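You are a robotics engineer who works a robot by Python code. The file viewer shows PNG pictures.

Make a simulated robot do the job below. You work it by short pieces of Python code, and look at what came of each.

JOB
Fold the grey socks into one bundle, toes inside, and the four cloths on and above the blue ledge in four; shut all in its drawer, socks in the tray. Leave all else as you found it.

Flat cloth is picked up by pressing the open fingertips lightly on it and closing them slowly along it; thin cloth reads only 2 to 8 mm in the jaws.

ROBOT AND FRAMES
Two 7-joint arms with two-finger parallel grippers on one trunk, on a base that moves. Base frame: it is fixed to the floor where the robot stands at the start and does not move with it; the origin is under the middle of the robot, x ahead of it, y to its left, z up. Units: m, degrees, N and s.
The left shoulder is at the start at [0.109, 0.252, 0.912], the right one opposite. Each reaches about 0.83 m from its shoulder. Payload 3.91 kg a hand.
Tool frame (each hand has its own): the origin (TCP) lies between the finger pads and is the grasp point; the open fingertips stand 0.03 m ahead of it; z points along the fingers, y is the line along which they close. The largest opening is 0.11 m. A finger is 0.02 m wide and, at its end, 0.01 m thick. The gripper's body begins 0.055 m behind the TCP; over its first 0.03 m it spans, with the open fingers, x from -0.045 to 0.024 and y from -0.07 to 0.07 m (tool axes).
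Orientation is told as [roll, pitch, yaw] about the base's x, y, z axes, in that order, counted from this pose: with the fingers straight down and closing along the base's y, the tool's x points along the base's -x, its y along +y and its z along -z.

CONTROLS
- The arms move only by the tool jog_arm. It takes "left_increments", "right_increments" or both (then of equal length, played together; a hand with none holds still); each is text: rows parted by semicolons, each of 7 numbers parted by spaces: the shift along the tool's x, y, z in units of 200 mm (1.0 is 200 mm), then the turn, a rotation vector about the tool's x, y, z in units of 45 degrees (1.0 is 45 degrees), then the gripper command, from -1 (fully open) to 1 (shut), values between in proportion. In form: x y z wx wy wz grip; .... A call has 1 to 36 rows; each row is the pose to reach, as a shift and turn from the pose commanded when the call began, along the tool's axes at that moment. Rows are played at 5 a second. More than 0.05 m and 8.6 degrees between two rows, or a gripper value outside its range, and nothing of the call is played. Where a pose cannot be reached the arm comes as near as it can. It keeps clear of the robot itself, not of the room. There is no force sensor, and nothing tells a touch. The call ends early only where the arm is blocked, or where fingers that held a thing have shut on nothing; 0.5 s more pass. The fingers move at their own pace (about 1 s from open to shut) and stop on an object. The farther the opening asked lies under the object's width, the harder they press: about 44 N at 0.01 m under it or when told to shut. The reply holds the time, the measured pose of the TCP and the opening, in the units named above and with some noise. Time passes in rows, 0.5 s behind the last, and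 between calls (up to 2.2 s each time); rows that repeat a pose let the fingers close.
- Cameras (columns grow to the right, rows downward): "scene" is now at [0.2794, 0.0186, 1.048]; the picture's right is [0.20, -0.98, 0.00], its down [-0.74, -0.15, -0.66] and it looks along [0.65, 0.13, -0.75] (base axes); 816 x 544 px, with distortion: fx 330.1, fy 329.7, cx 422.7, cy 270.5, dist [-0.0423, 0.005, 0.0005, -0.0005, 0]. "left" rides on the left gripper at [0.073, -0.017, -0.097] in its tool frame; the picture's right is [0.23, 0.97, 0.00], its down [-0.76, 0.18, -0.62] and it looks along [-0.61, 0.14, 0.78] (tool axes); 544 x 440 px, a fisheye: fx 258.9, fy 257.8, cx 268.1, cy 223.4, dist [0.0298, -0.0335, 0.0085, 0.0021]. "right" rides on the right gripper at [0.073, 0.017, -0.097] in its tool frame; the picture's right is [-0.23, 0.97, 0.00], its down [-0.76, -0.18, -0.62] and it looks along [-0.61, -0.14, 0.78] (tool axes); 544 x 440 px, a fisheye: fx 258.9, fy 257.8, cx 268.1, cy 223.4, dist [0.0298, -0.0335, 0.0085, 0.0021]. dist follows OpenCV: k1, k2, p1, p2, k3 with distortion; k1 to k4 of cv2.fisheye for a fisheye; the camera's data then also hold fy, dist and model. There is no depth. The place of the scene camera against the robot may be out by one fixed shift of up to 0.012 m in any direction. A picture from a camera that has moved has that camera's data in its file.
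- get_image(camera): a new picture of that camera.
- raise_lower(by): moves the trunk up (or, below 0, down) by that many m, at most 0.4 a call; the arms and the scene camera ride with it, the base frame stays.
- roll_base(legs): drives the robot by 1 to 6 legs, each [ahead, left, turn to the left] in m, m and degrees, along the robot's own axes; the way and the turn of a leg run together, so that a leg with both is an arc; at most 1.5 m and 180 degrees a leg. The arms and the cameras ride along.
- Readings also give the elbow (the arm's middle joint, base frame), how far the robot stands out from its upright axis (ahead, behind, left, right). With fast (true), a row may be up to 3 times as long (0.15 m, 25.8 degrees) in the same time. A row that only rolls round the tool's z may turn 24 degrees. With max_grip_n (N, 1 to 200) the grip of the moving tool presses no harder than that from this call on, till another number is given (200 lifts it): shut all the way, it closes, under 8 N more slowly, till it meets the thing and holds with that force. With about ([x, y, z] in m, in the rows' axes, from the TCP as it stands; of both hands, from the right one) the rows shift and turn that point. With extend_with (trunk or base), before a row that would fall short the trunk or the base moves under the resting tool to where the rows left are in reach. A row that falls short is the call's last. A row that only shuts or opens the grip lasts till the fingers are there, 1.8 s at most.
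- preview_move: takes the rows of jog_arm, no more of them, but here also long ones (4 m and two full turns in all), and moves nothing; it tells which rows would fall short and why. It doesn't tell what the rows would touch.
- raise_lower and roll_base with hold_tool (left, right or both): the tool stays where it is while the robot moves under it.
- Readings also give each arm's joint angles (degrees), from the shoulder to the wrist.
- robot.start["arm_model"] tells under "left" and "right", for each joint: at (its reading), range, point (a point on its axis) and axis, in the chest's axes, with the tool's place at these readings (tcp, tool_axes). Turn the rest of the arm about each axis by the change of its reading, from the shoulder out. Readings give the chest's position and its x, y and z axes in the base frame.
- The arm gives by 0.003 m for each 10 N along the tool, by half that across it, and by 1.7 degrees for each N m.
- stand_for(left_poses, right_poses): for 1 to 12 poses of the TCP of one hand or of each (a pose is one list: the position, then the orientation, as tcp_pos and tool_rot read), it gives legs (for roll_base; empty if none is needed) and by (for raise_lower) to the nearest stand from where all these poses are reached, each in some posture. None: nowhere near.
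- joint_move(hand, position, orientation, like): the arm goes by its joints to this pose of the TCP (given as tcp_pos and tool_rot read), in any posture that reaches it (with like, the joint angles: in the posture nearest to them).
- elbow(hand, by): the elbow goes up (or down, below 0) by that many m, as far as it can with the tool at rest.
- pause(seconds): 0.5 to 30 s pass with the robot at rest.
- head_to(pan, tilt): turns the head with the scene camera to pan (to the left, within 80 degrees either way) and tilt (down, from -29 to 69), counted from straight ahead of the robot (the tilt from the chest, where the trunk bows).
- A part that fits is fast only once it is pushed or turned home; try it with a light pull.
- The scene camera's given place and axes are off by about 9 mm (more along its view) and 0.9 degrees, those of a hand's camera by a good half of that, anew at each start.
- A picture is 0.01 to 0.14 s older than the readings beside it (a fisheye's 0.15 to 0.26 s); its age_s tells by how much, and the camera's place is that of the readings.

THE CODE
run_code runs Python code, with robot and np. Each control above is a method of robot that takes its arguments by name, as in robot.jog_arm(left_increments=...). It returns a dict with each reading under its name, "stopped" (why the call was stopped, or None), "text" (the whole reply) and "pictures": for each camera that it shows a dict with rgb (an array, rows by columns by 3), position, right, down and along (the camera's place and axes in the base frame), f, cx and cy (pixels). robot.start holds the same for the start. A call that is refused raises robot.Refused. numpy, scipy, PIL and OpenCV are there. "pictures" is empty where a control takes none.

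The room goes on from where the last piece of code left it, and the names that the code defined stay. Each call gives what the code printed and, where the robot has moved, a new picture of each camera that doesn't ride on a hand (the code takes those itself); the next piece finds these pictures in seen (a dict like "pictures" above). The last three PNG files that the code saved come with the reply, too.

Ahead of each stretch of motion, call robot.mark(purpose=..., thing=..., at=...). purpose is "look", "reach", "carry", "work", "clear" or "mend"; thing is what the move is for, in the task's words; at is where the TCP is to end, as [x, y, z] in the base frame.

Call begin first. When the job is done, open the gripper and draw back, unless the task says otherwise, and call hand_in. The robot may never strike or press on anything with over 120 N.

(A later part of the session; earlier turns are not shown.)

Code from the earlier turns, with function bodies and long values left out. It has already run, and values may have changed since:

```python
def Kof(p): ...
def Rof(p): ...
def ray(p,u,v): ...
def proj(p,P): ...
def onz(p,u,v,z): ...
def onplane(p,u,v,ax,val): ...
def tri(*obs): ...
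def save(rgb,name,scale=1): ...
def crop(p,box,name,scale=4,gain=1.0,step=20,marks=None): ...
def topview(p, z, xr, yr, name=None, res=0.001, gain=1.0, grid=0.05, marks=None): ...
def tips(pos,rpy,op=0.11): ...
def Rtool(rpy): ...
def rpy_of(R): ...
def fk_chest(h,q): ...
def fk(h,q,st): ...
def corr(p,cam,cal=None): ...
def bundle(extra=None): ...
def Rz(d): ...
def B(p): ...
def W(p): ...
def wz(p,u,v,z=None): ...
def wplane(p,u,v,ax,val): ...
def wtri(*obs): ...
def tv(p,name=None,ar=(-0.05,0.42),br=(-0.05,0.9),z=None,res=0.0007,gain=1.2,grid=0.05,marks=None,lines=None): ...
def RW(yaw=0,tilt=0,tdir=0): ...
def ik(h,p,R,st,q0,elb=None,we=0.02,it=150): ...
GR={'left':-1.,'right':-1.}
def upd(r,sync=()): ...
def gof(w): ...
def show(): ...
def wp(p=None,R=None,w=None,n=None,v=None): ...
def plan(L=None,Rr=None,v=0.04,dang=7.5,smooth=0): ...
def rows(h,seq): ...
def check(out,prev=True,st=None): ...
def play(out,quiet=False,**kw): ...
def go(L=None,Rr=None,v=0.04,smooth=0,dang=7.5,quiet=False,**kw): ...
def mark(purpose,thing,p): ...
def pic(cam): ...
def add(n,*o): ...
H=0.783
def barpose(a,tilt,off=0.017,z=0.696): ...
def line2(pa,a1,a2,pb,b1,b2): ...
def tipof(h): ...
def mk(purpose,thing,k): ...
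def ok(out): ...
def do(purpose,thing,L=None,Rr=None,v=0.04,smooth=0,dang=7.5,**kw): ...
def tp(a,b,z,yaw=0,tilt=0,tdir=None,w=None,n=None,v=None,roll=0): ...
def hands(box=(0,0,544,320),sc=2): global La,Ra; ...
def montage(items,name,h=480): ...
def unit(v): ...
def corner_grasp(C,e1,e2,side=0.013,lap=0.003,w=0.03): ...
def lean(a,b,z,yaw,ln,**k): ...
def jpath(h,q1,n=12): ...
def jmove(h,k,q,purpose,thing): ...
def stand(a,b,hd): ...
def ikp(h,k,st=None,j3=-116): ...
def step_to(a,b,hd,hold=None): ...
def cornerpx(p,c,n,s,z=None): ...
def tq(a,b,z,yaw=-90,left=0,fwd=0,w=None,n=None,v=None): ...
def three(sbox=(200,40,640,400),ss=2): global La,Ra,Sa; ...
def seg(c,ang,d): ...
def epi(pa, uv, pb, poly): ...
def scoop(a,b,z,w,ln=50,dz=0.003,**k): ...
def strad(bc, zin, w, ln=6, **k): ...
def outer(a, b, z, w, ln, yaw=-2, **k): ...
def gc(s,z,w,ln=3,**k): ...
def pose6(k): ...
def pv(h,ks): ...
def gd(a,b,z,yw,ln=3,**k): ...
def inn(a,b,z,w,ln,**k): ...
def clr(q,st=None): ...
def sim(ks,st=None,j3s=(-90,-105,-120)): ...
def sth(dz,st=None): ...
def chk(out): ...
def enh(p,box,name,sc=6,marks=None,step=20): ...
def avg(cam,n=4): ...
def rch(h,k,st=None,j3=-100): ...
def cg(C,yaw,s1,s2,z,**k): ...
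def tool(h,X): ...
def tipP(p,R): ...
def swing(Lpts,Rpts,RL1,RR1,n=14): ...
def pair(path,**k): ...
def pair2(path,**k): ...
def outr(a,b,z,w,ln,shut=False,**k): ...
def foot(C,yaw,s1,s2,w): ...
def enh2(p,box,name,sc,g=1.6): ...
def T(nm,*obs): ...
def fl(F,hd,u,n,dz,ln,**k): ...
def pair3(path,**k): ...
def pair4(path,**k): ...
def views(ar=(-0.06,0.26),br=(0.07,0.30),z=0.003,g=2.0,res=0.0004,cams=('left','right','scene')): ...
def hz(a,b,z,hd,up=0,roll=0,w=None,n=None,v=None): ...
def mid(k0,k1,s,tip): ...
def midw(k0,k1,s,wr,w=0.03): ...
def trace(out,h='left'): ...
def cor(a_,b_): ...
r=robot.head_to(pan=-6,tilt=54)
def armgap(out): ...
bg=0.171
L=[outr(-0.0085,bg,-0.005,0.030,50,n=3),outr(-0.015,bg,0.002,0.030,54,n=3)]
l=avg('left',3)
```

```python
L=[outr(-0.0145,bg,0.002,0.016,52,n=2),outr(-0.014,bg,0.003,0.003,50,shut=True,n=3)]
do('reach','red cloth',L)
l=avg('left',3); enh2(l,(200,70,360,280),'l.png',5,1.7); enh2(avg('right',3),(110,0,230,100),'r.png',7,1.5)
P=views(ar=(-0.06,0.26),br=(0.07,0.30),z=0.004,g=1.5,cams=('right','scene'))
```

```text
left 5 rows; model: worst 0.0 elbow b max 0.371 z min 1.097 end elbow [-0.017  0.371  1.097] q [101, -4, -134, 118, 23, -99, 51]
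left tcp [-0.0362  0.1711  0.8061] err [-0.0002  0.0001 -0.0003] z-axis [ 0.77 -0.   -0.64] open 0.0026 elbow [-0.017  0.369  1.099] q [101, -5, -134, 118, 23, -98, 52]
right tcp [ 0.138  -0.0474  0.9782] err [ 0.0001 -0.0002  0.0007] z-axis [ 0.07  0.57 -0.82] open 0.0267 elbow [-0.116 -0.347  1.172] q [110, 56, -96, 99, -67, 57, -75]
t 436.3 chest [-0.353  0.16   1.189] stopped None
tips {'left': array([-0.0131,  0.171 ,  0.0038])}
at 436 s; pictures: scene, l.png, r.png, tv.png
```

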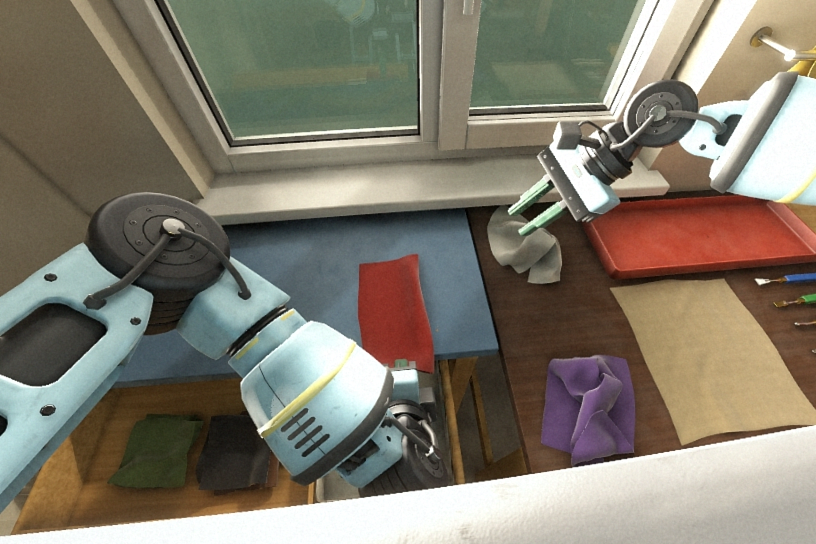

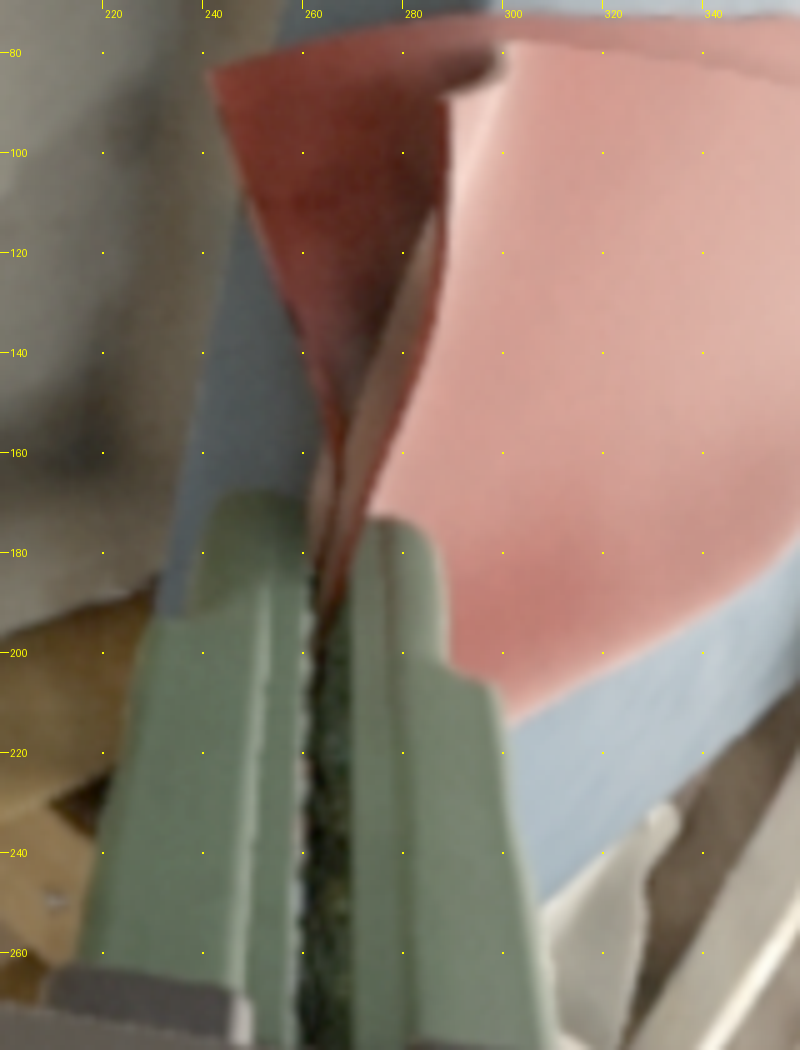

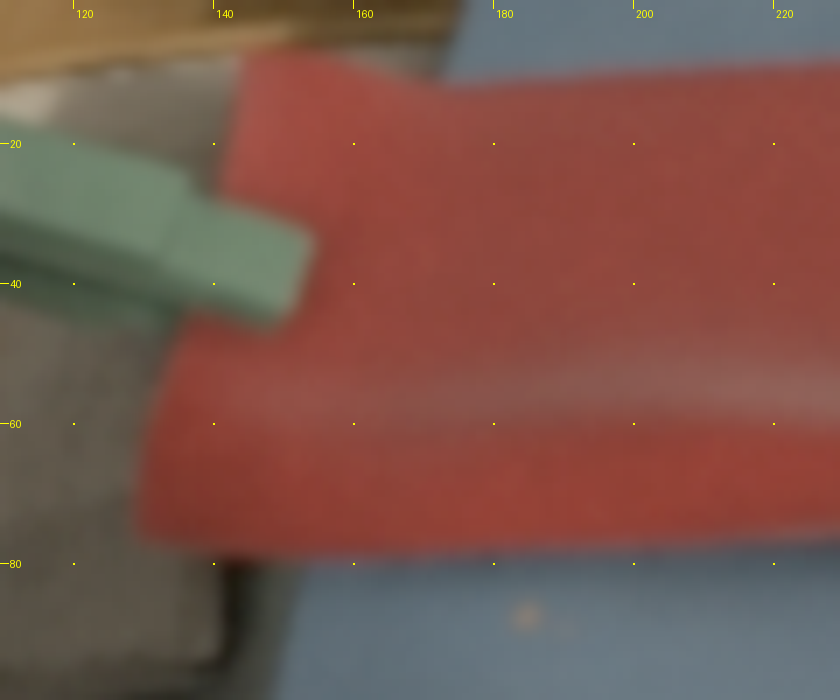

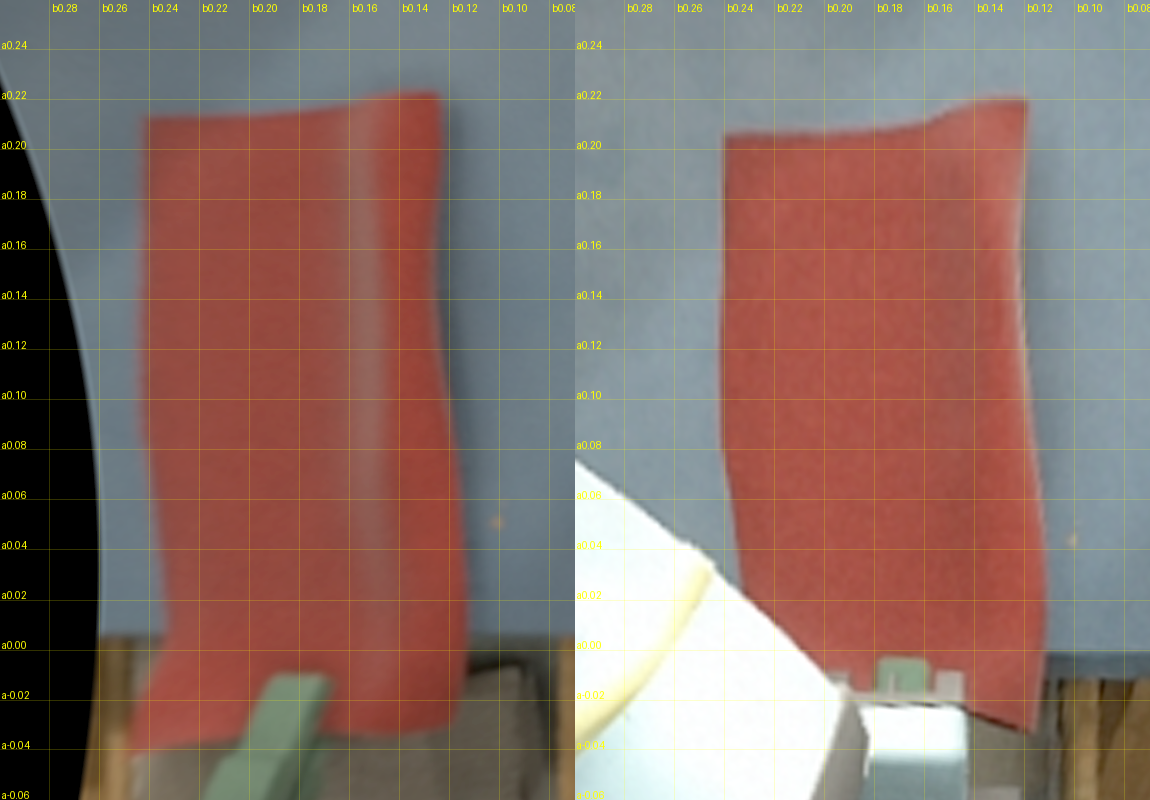

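```python
L=[tq(-0.022,bg,0.05,-90.5,0,36),tq(-0.032,bg+0.001,0.095,-90.5,0,22),tq(-0.034,bg+0.002,0.121,-90.5,0,12)]
do('work','red cloth',L,smooth=1,v=0.025)
P=views(ar=(-0.06,0.2),br=(0.07,0.30),g=1.5); enh2(P['left'],(180,60,420,280),'l.png',4,1.5); enh2(P['right'],(60,0,340,130),'r.png',4,1.5)
```

```text
left 7 rows; model: worst 0.0 elbow b max 0.462 z min 1.116 end elbow [-0.008  0.462  1.201] q [117, 13, -106, 123, 74, -79, 22]
left tcp [-0.0406  0.1721  0.9335] err [-0.0003 -0.0009  0.0002] z-axis [ 0.2  -0.   -0.98] open 0.0026 elbow [-0.007  0.463  1.196] q [116, 13, -105, 123, 74, -80, 21]
right tcp [ 0.1381 -0.0474  0.9779] err [ 0.0002 -0.0003  0.0004] z-axis [ 0.07  0.57 -0.82] open 0.0267 elbow [-0.116 -0.348  1.171] q [110, 56, -96, 99, -67, 57, -75]
t 438.4 chest [-0.352  0.16   1.189] stopped None
tips {'left': array([-0.0344,  0.172 ,  0.1211])}
at 438 s; pictures: scene, tv.png, l.png, r.png
```

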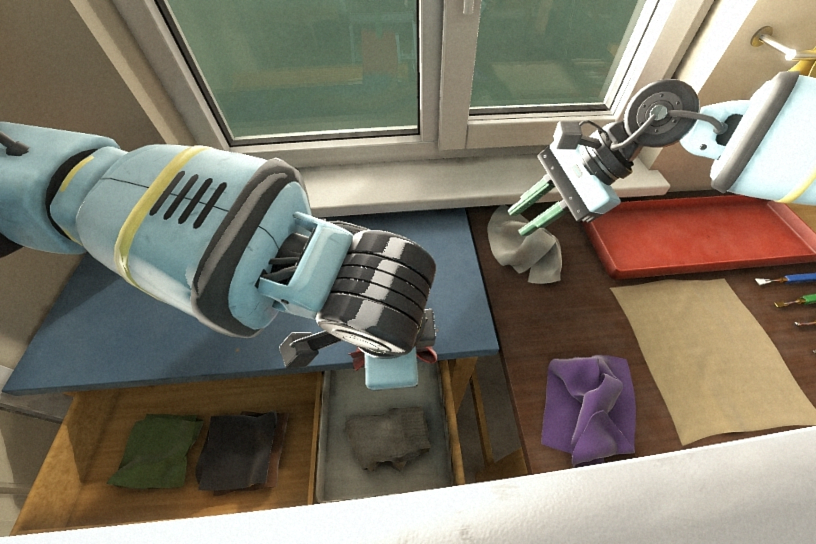

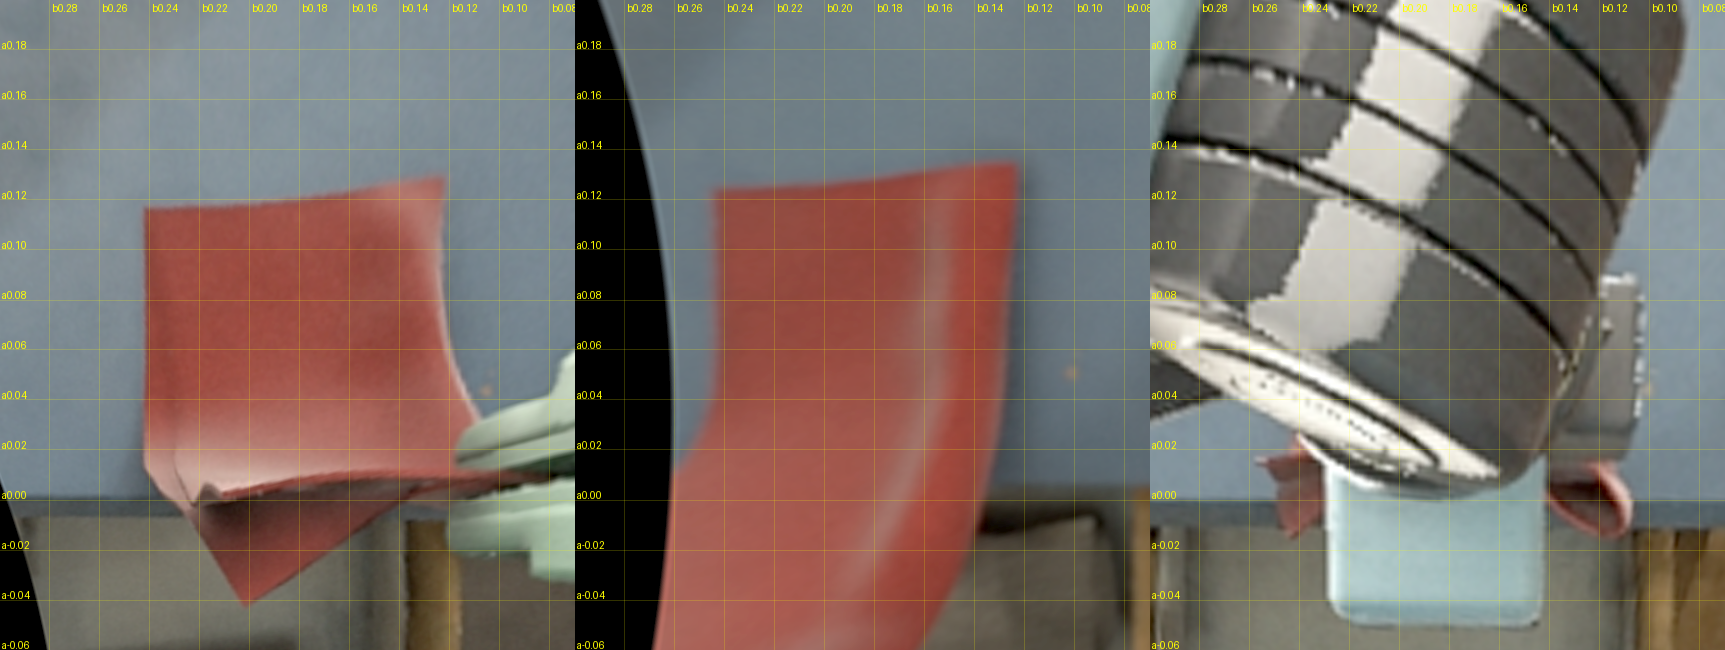

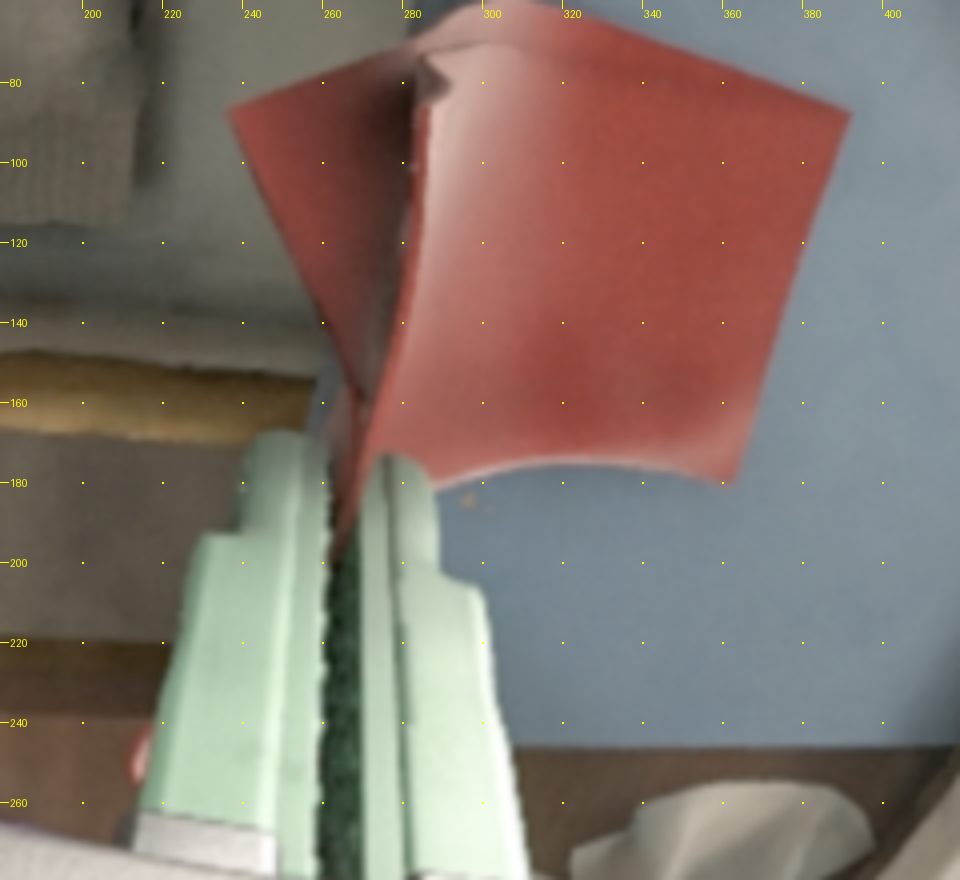

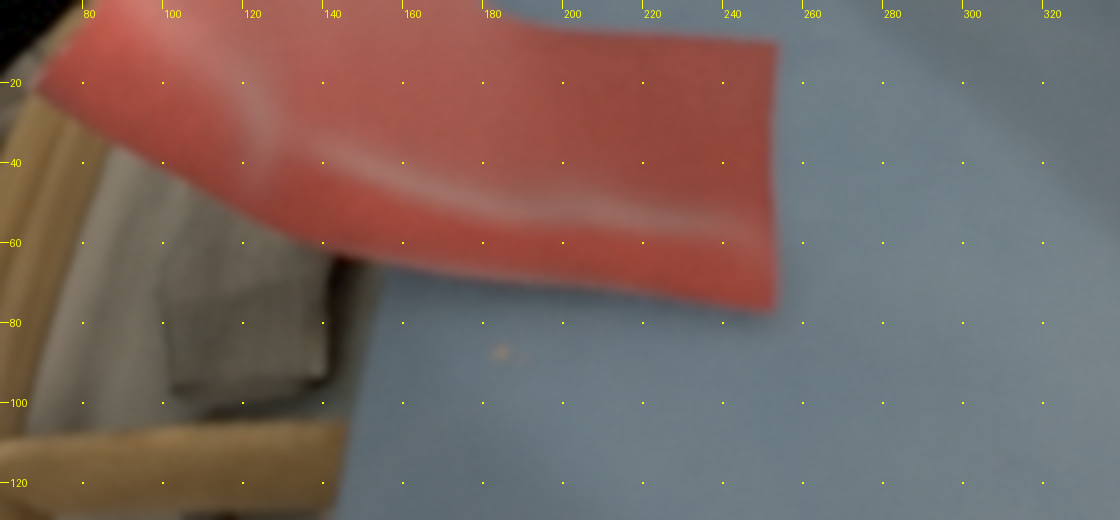

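```python
L=[tq(-0.040,0.175,0.134,-90.5,0,8),tq(-0.008,0.178,0.120,-90.5,0,-2),tq(0.033,0.180,0.090,-90.5,0,-13),tq(0.061,0.181,0.052,-90.5,0,-22),tq(0.069,0.181,0.028,-90.5,0,-27)]
out=plan(L,smooth=0,v=0.02); print(ok(out)); chk(out)
do('work','red cloth',L,smooth=0,v=0.02)
P=views(ar=(-0.06,0.2),br=(0.07,0.30),g=1.5); enh2(P['left'],(150,40,420,290),'l.png',4,1.5); enh2(P['right'],(60,0,340,130),'r.png',4,1.5)
```

```text
left 11 rows; model: worst 0.0 elbow b max 0.48 z min 1.1 end elbow [-0.013  0.412  1.1  ] q [99, 4, -101, 60, 107, -88, -37]
True
lever, wall clearance [0.284 0.305]
left 11 rows; model: worst 0.0 elbow b max 0.48 z min 1.1 end elbow [-0.013  0.412  1.1  ] q [99, 4, -101, 60, 107, -88, -37]
left tcp [0.0822 0.1805 0.8375] err [-0.0004 -0.0005 -0.0002] z-axis [-0.45  0.   -0.89] open 0.0026 elbow [-0.015  0.413  1.096] q [98, 4, -100, 60, 105, -89, -36]
right tcp [ 0.1383 -0.0474  0.9779] err [ 0.0004 -0.0003  0.0004] z-axis [ 0.07  0.57 -0.82] open 0.0267 elbow [-0.116 -0.347  1.172] q [110, 56, -96, 99, -67, 57, -75]
t 441.0 chest [-0.352  0.16   1.19 ] stopped None
tips {'left': array([0.0686, 0.1805, 0.0277])}
at 441 s; pictures: scene, tv.png, l.png, r.png
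```

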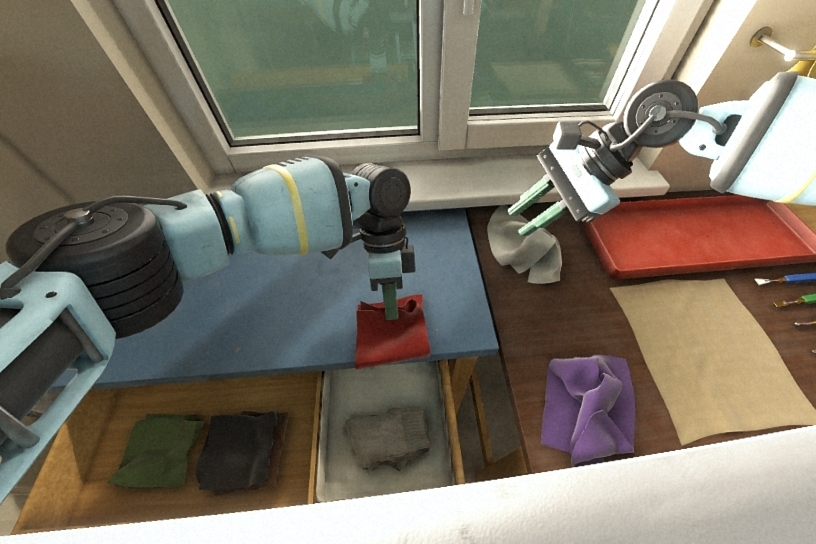

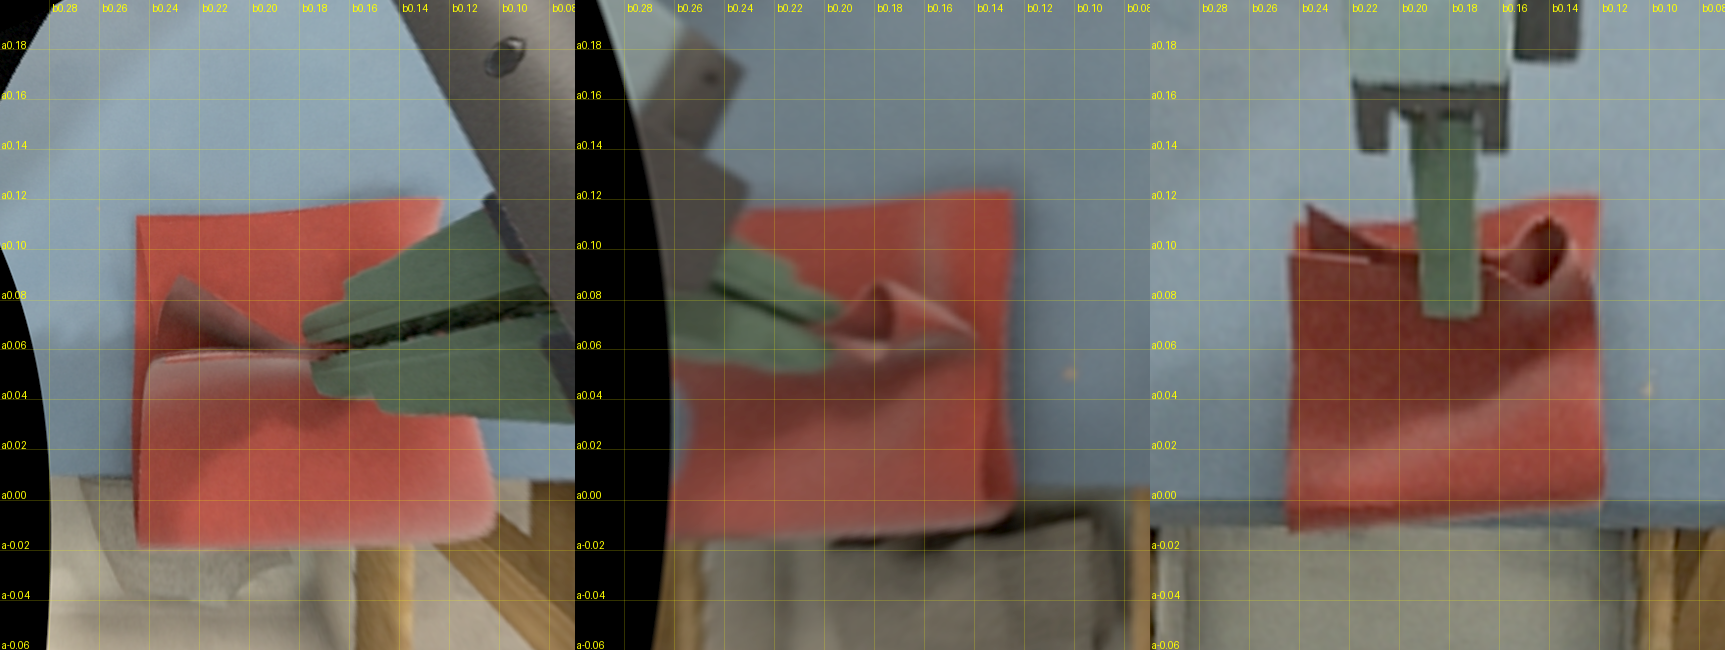

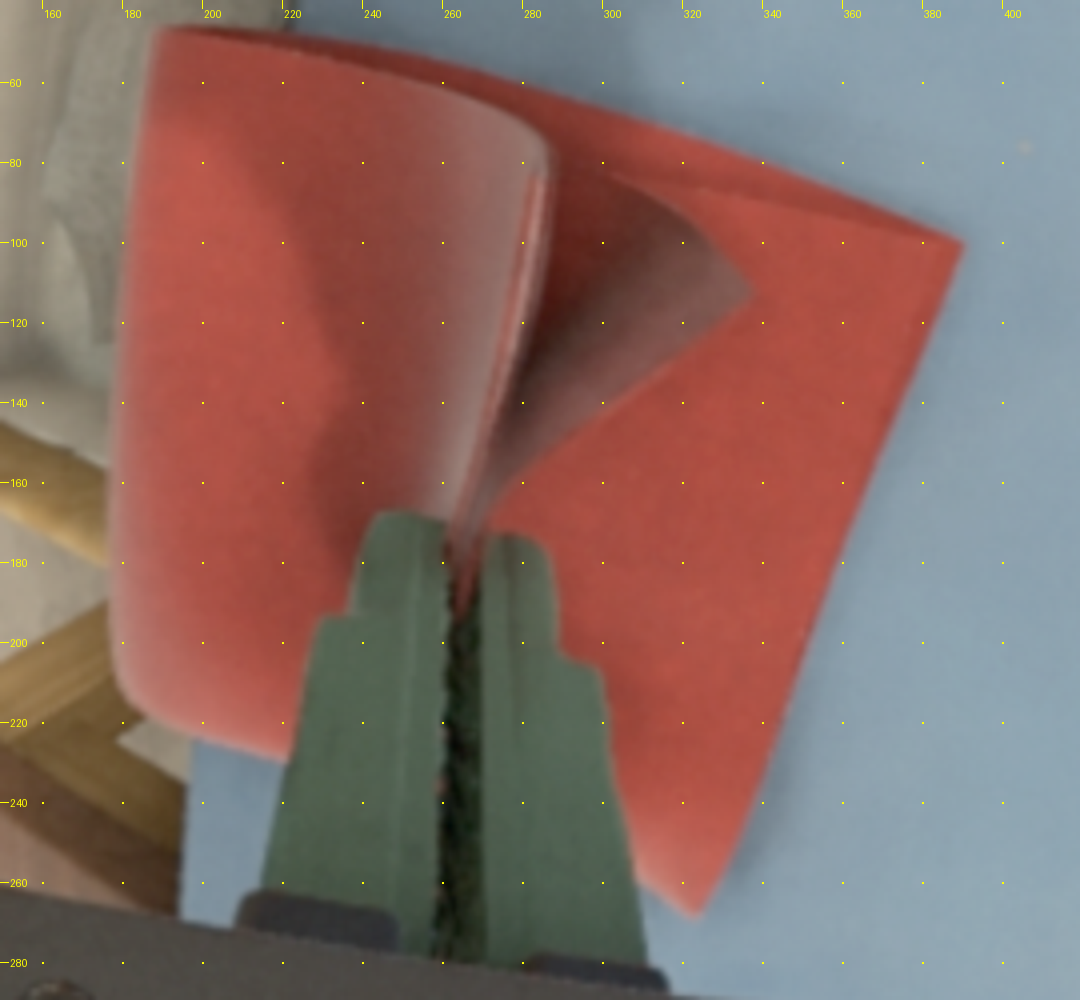

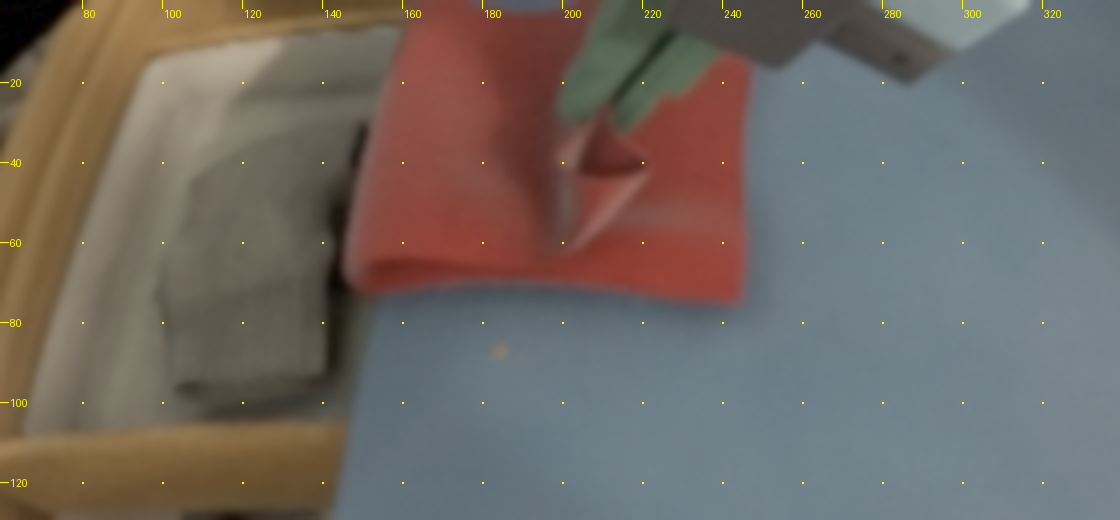

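```python
bg=0.181
L=[tq(0.070,bg,0.016,-90.5,0,-31,n=2),tq(0.074,bg,0.018,-90.5,0,-31,w=0.016,n=3),tq(0.088,bg,0.022,-90.5,0,-27,w=0.020,n=2),tq(0.096,bg,0.045,-90.5,0,-18,w=0.024,n=2),tq(0.06,bg,0.07,-90.5,0,5,w=0.04),inn(0.022,bg,0.062,0.058,30)]
out=plan(L); print(ok(out)); chk(out)
do('clear','red cloth',L)
P=views(ar=(-0.06,0.2),br=(0.07,0.30),z=0.006,g=1.5); enh2(P['left'],(160,40,420,280),'l.png',4,1.5); enh2(P['right'],(60,0,340,130),'r.png',4,1.5)
```

```text
left 17 rows; model: worst 0.0 elbow b max 0.472 z min 1.085 end elbow [-0.007  0.442  1.146] q [108, 9, -119, 123, 44, -84, 34]
True
lever, wall clearance [0.286 0.313]
left 17 rows; model: worst 0.0 elbow b max 0.472 z min 1.085 end elbow [-0.007  0.442  1.146] q [108, 9, -119, 123, 44, -84, 34]
left tcp [-0.0185  0.1805  0.8567] err [-0.0004 -0.0005  0.0002] z-axis [ 0.5  -0.   -0.87] open 0.0584 elbow [-0.007  0.44   1.151] q [109, 8, -119, 123, 44, -83, 35]
right tcp [ 0.1381 -0.0473  0.978 ] err [ 0.0002 -0.0002  0.0005] z-axis [ 0.07  0.57 -0.82] open 0.0267 elbow [-0.116 -0.347  1.172] q [110, 56, -96, 99, -67, 57, -75]
t 445.0 chest [-0.353  0.16   1.19 ] stopped None
tips {'left': array([-0.0035,  0.1804,  0.0477])}
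at 445 s; pictures: scene, tv.png, l.png, r.png
```

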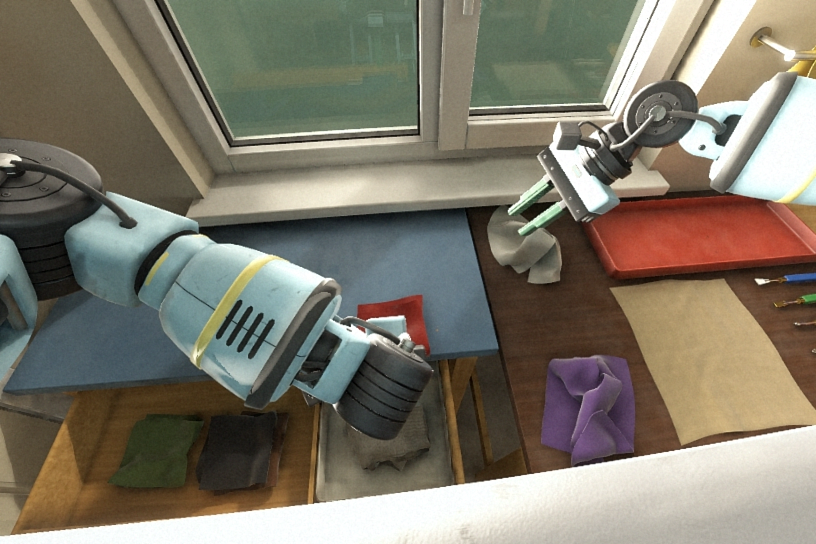

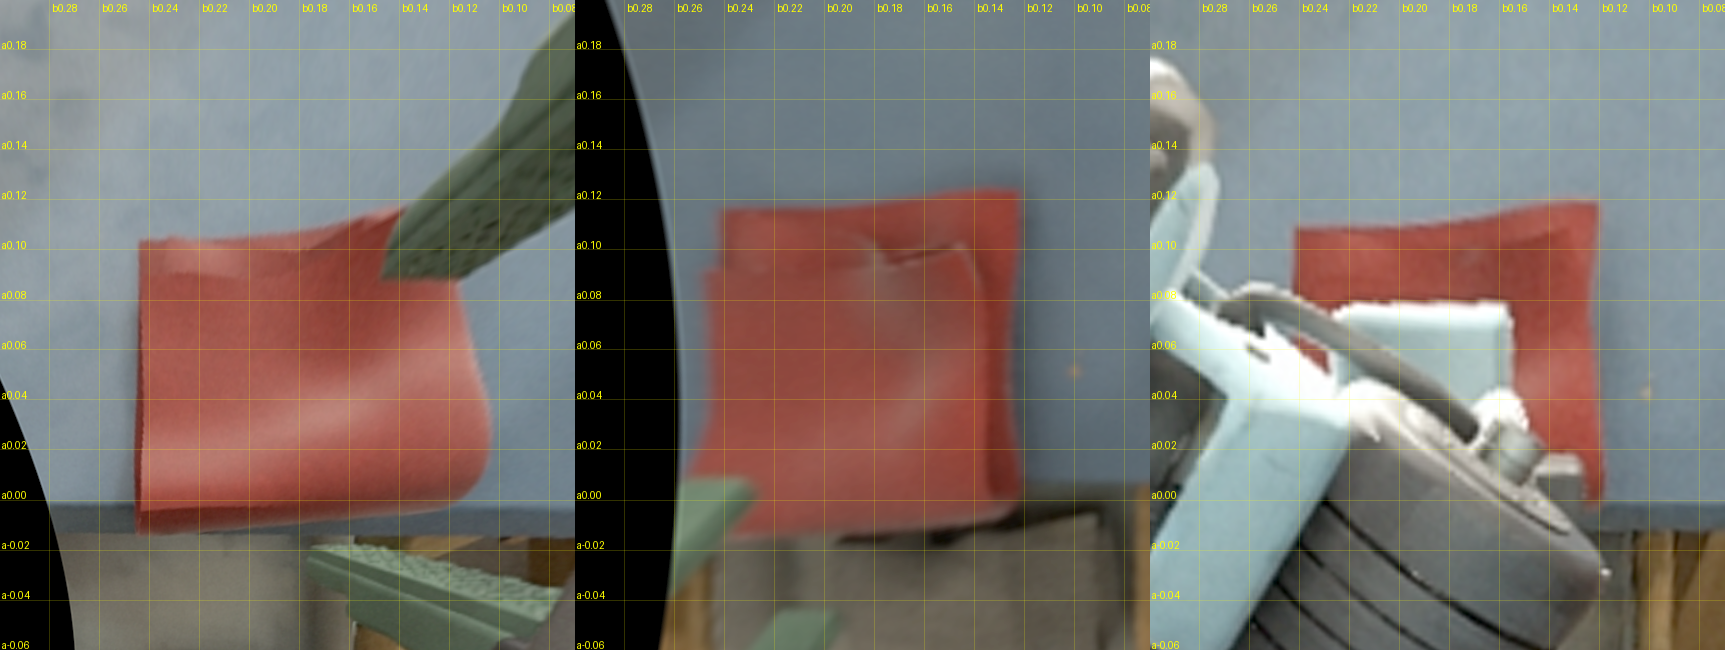

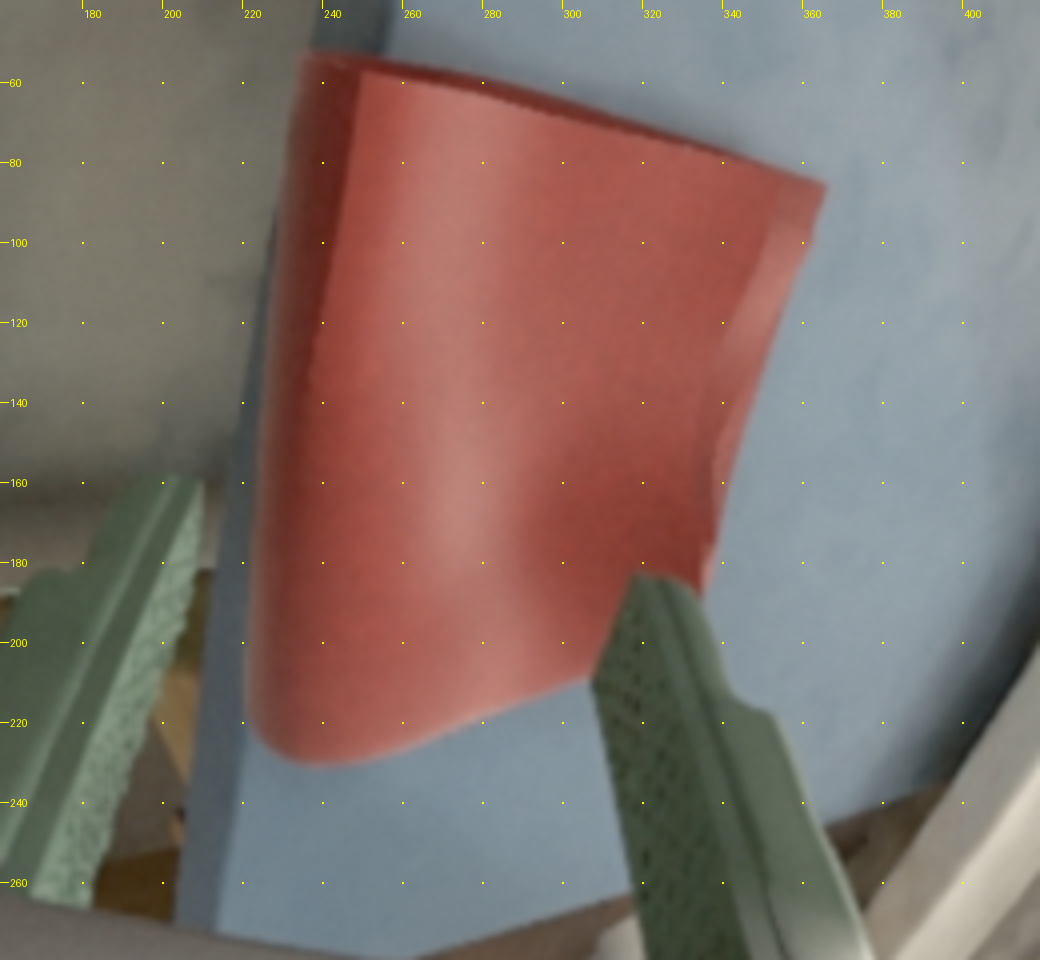

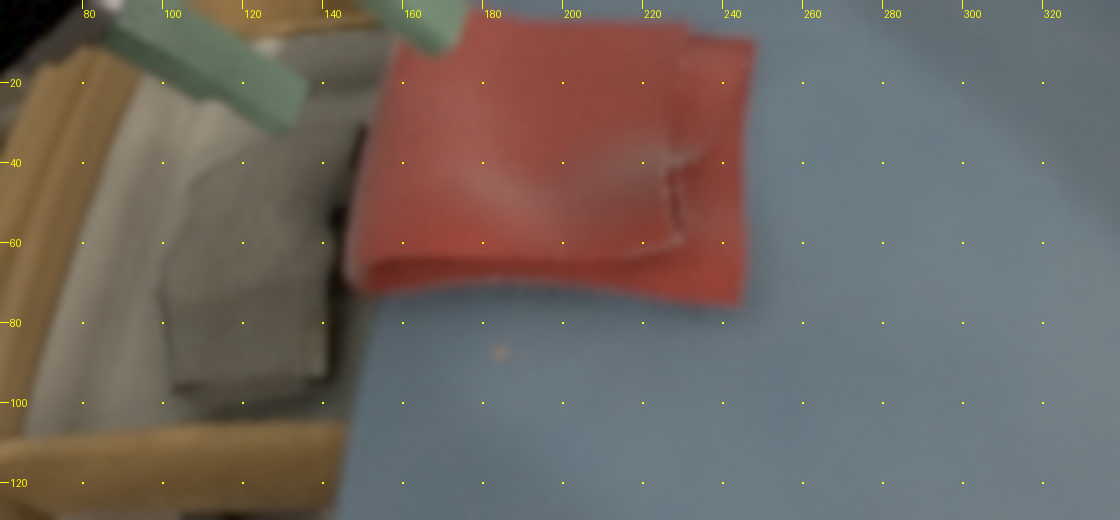

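```python
L=[inn(0.014,bg,0.032,0.058,34,n=3),inn(0.022,bg,0.010,0.056,39,n=2),inn(0.024,bg,-0.001,0.050,44,n=2),inn(0.010,bg,-0.0015,0.044,49,n=3)]
do('work','red cloth',L)
P=views(ar=(-0.06,0.2),br=(0.07,0.30),z=0.006,g=1.5,cams=('right','scene')); enh2(avg('left',3),(160,40,420,280),'l.png',4,1.5); enh2(P['right'],(60,0,340,130),'r.png',4,1.5)
```

```text
left 10 rows; model: worst 0.0 elbow b max 0.435 z min 1.079 end elbow [-0.021  0.391  1.079] q [97, -1, -134, 115, 19, -96, 48]
left tcp [-0.0274  0.1806  0.7856] err [-0.0003 -0.0004  0.001 ] z-axis [ 0.76 -0.   -0.65] open 0.0436 elbow [-0.021  0.391  1.077] q [97, -1, -134, 115, 18, -96, 48]
right tcp [ 0.1379 -0.0473  0.978 ] err [ 0.     -0.0001  0.0005] z-axis [ 0.07  0.57 -0.82] open 0.0267 elbow [-0.116 -0.348  1.171] q [110, 56, -96, 99, -67, 57, -75]
t 447.6 chest [-0.352  0.16   1.189] stopped None
tips {'left': array([-0.0046,  0.1806, -0.0169])}
at 448 s; pictures: scene, tv.png, l.png, r.png
```

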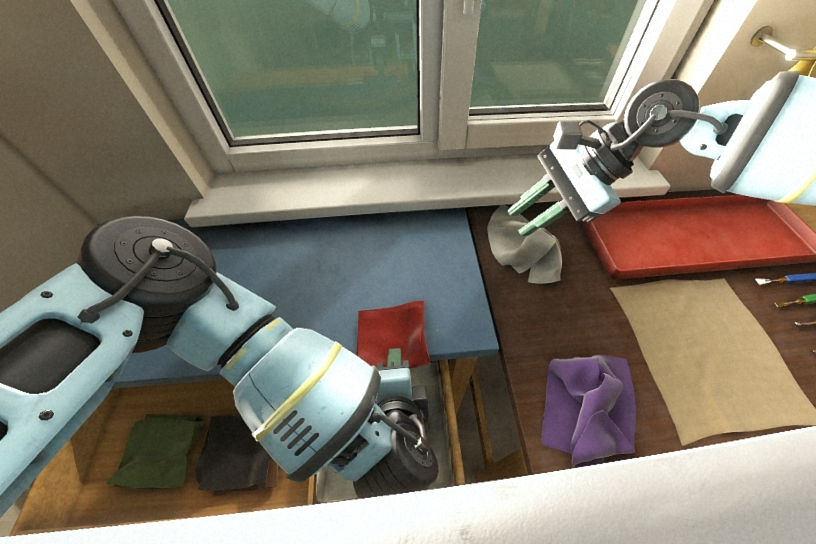

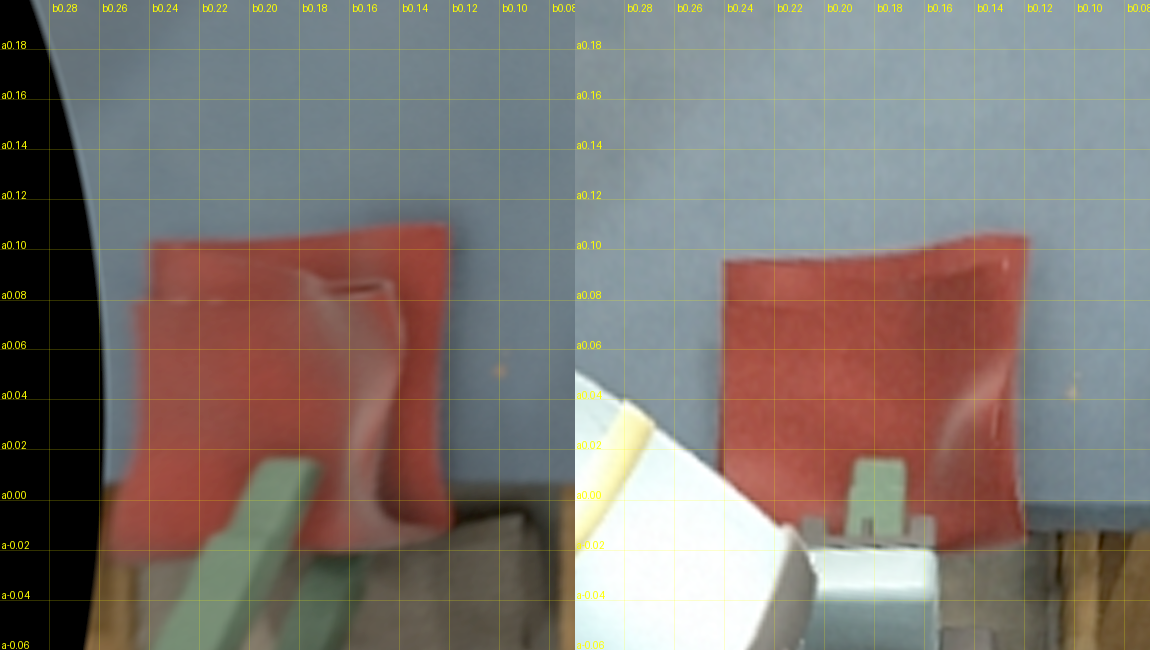

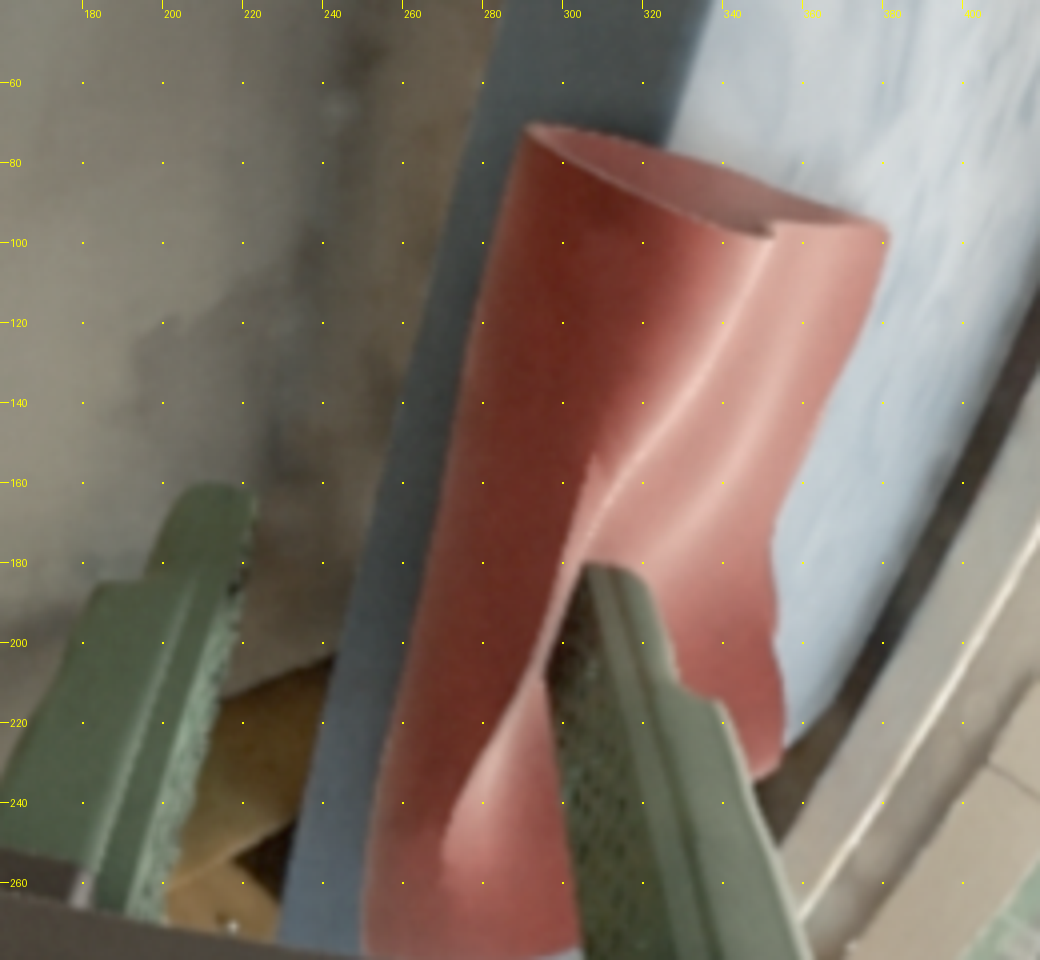

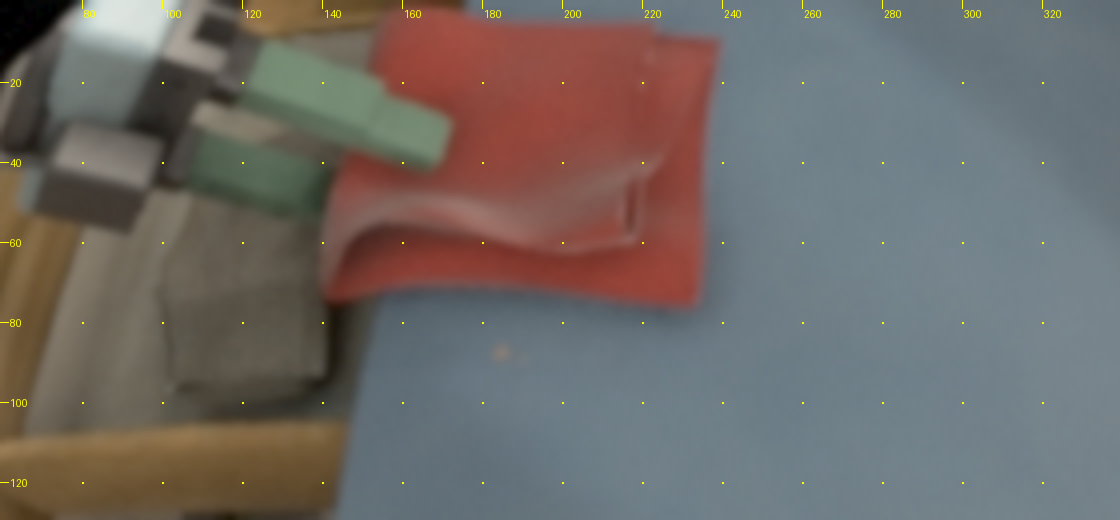

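```python
L=[outr(-0.0085,bg,-0.029,0.046,50,n=2),outr(-0.007,bg,-0.013,0.028,50,n=2),outr(-0.006,bg,0.000,0.005,50,shut=True,n=4)]
do('reach','red cloth',L)
P={c:avg(c,3) for c in ('left','right','scene')}; enh2(P['left'],(160,40,420,280),'l.png',4,1.5); enh2(P['right'],(60,0,340,130),'r.png',4,1.5)
tv(P['scene'],'tv.png',ar=(-0.24,0.02),br=(0.30,0.80),z=H-0.118,res=0.0005,gain=1.8,grid=0.05)
```

```text
left 8 rows; model: worst 0.0 elbow b max 0.394 z min 1.081 end elbow [-0.017  0.393  1.088] q [99, 0, -132, 118, 20, -98, 48]
left tcp [-0.0266  0.1804  0.8062] err [ 0.0008 -0.0006  0.002 ] z-axis [ 0.77 -0.   -0.63] open 0.0043 elbow [-0.017  0.391  1.089] q [100, -1, -133, 118, 20, -99, 49]
right tcp [ 0.1379 -0.0474  0.9776] err [ 0.     -0.0002  0.0001] z-axis [ 0.07  0.57 -0.82] open 0.0267 elbow [-0.116 -0.348  1.171] q [110, 56, -96, 99, -67, 57, -75]
t 449.6 chest [-0.352  0.16   1.189] stopped None
tips {'left': array([-0.0034,  0.1803,  0.0042])}
at 450 s; pictures: scene, l.png, r.png, tv.png
```

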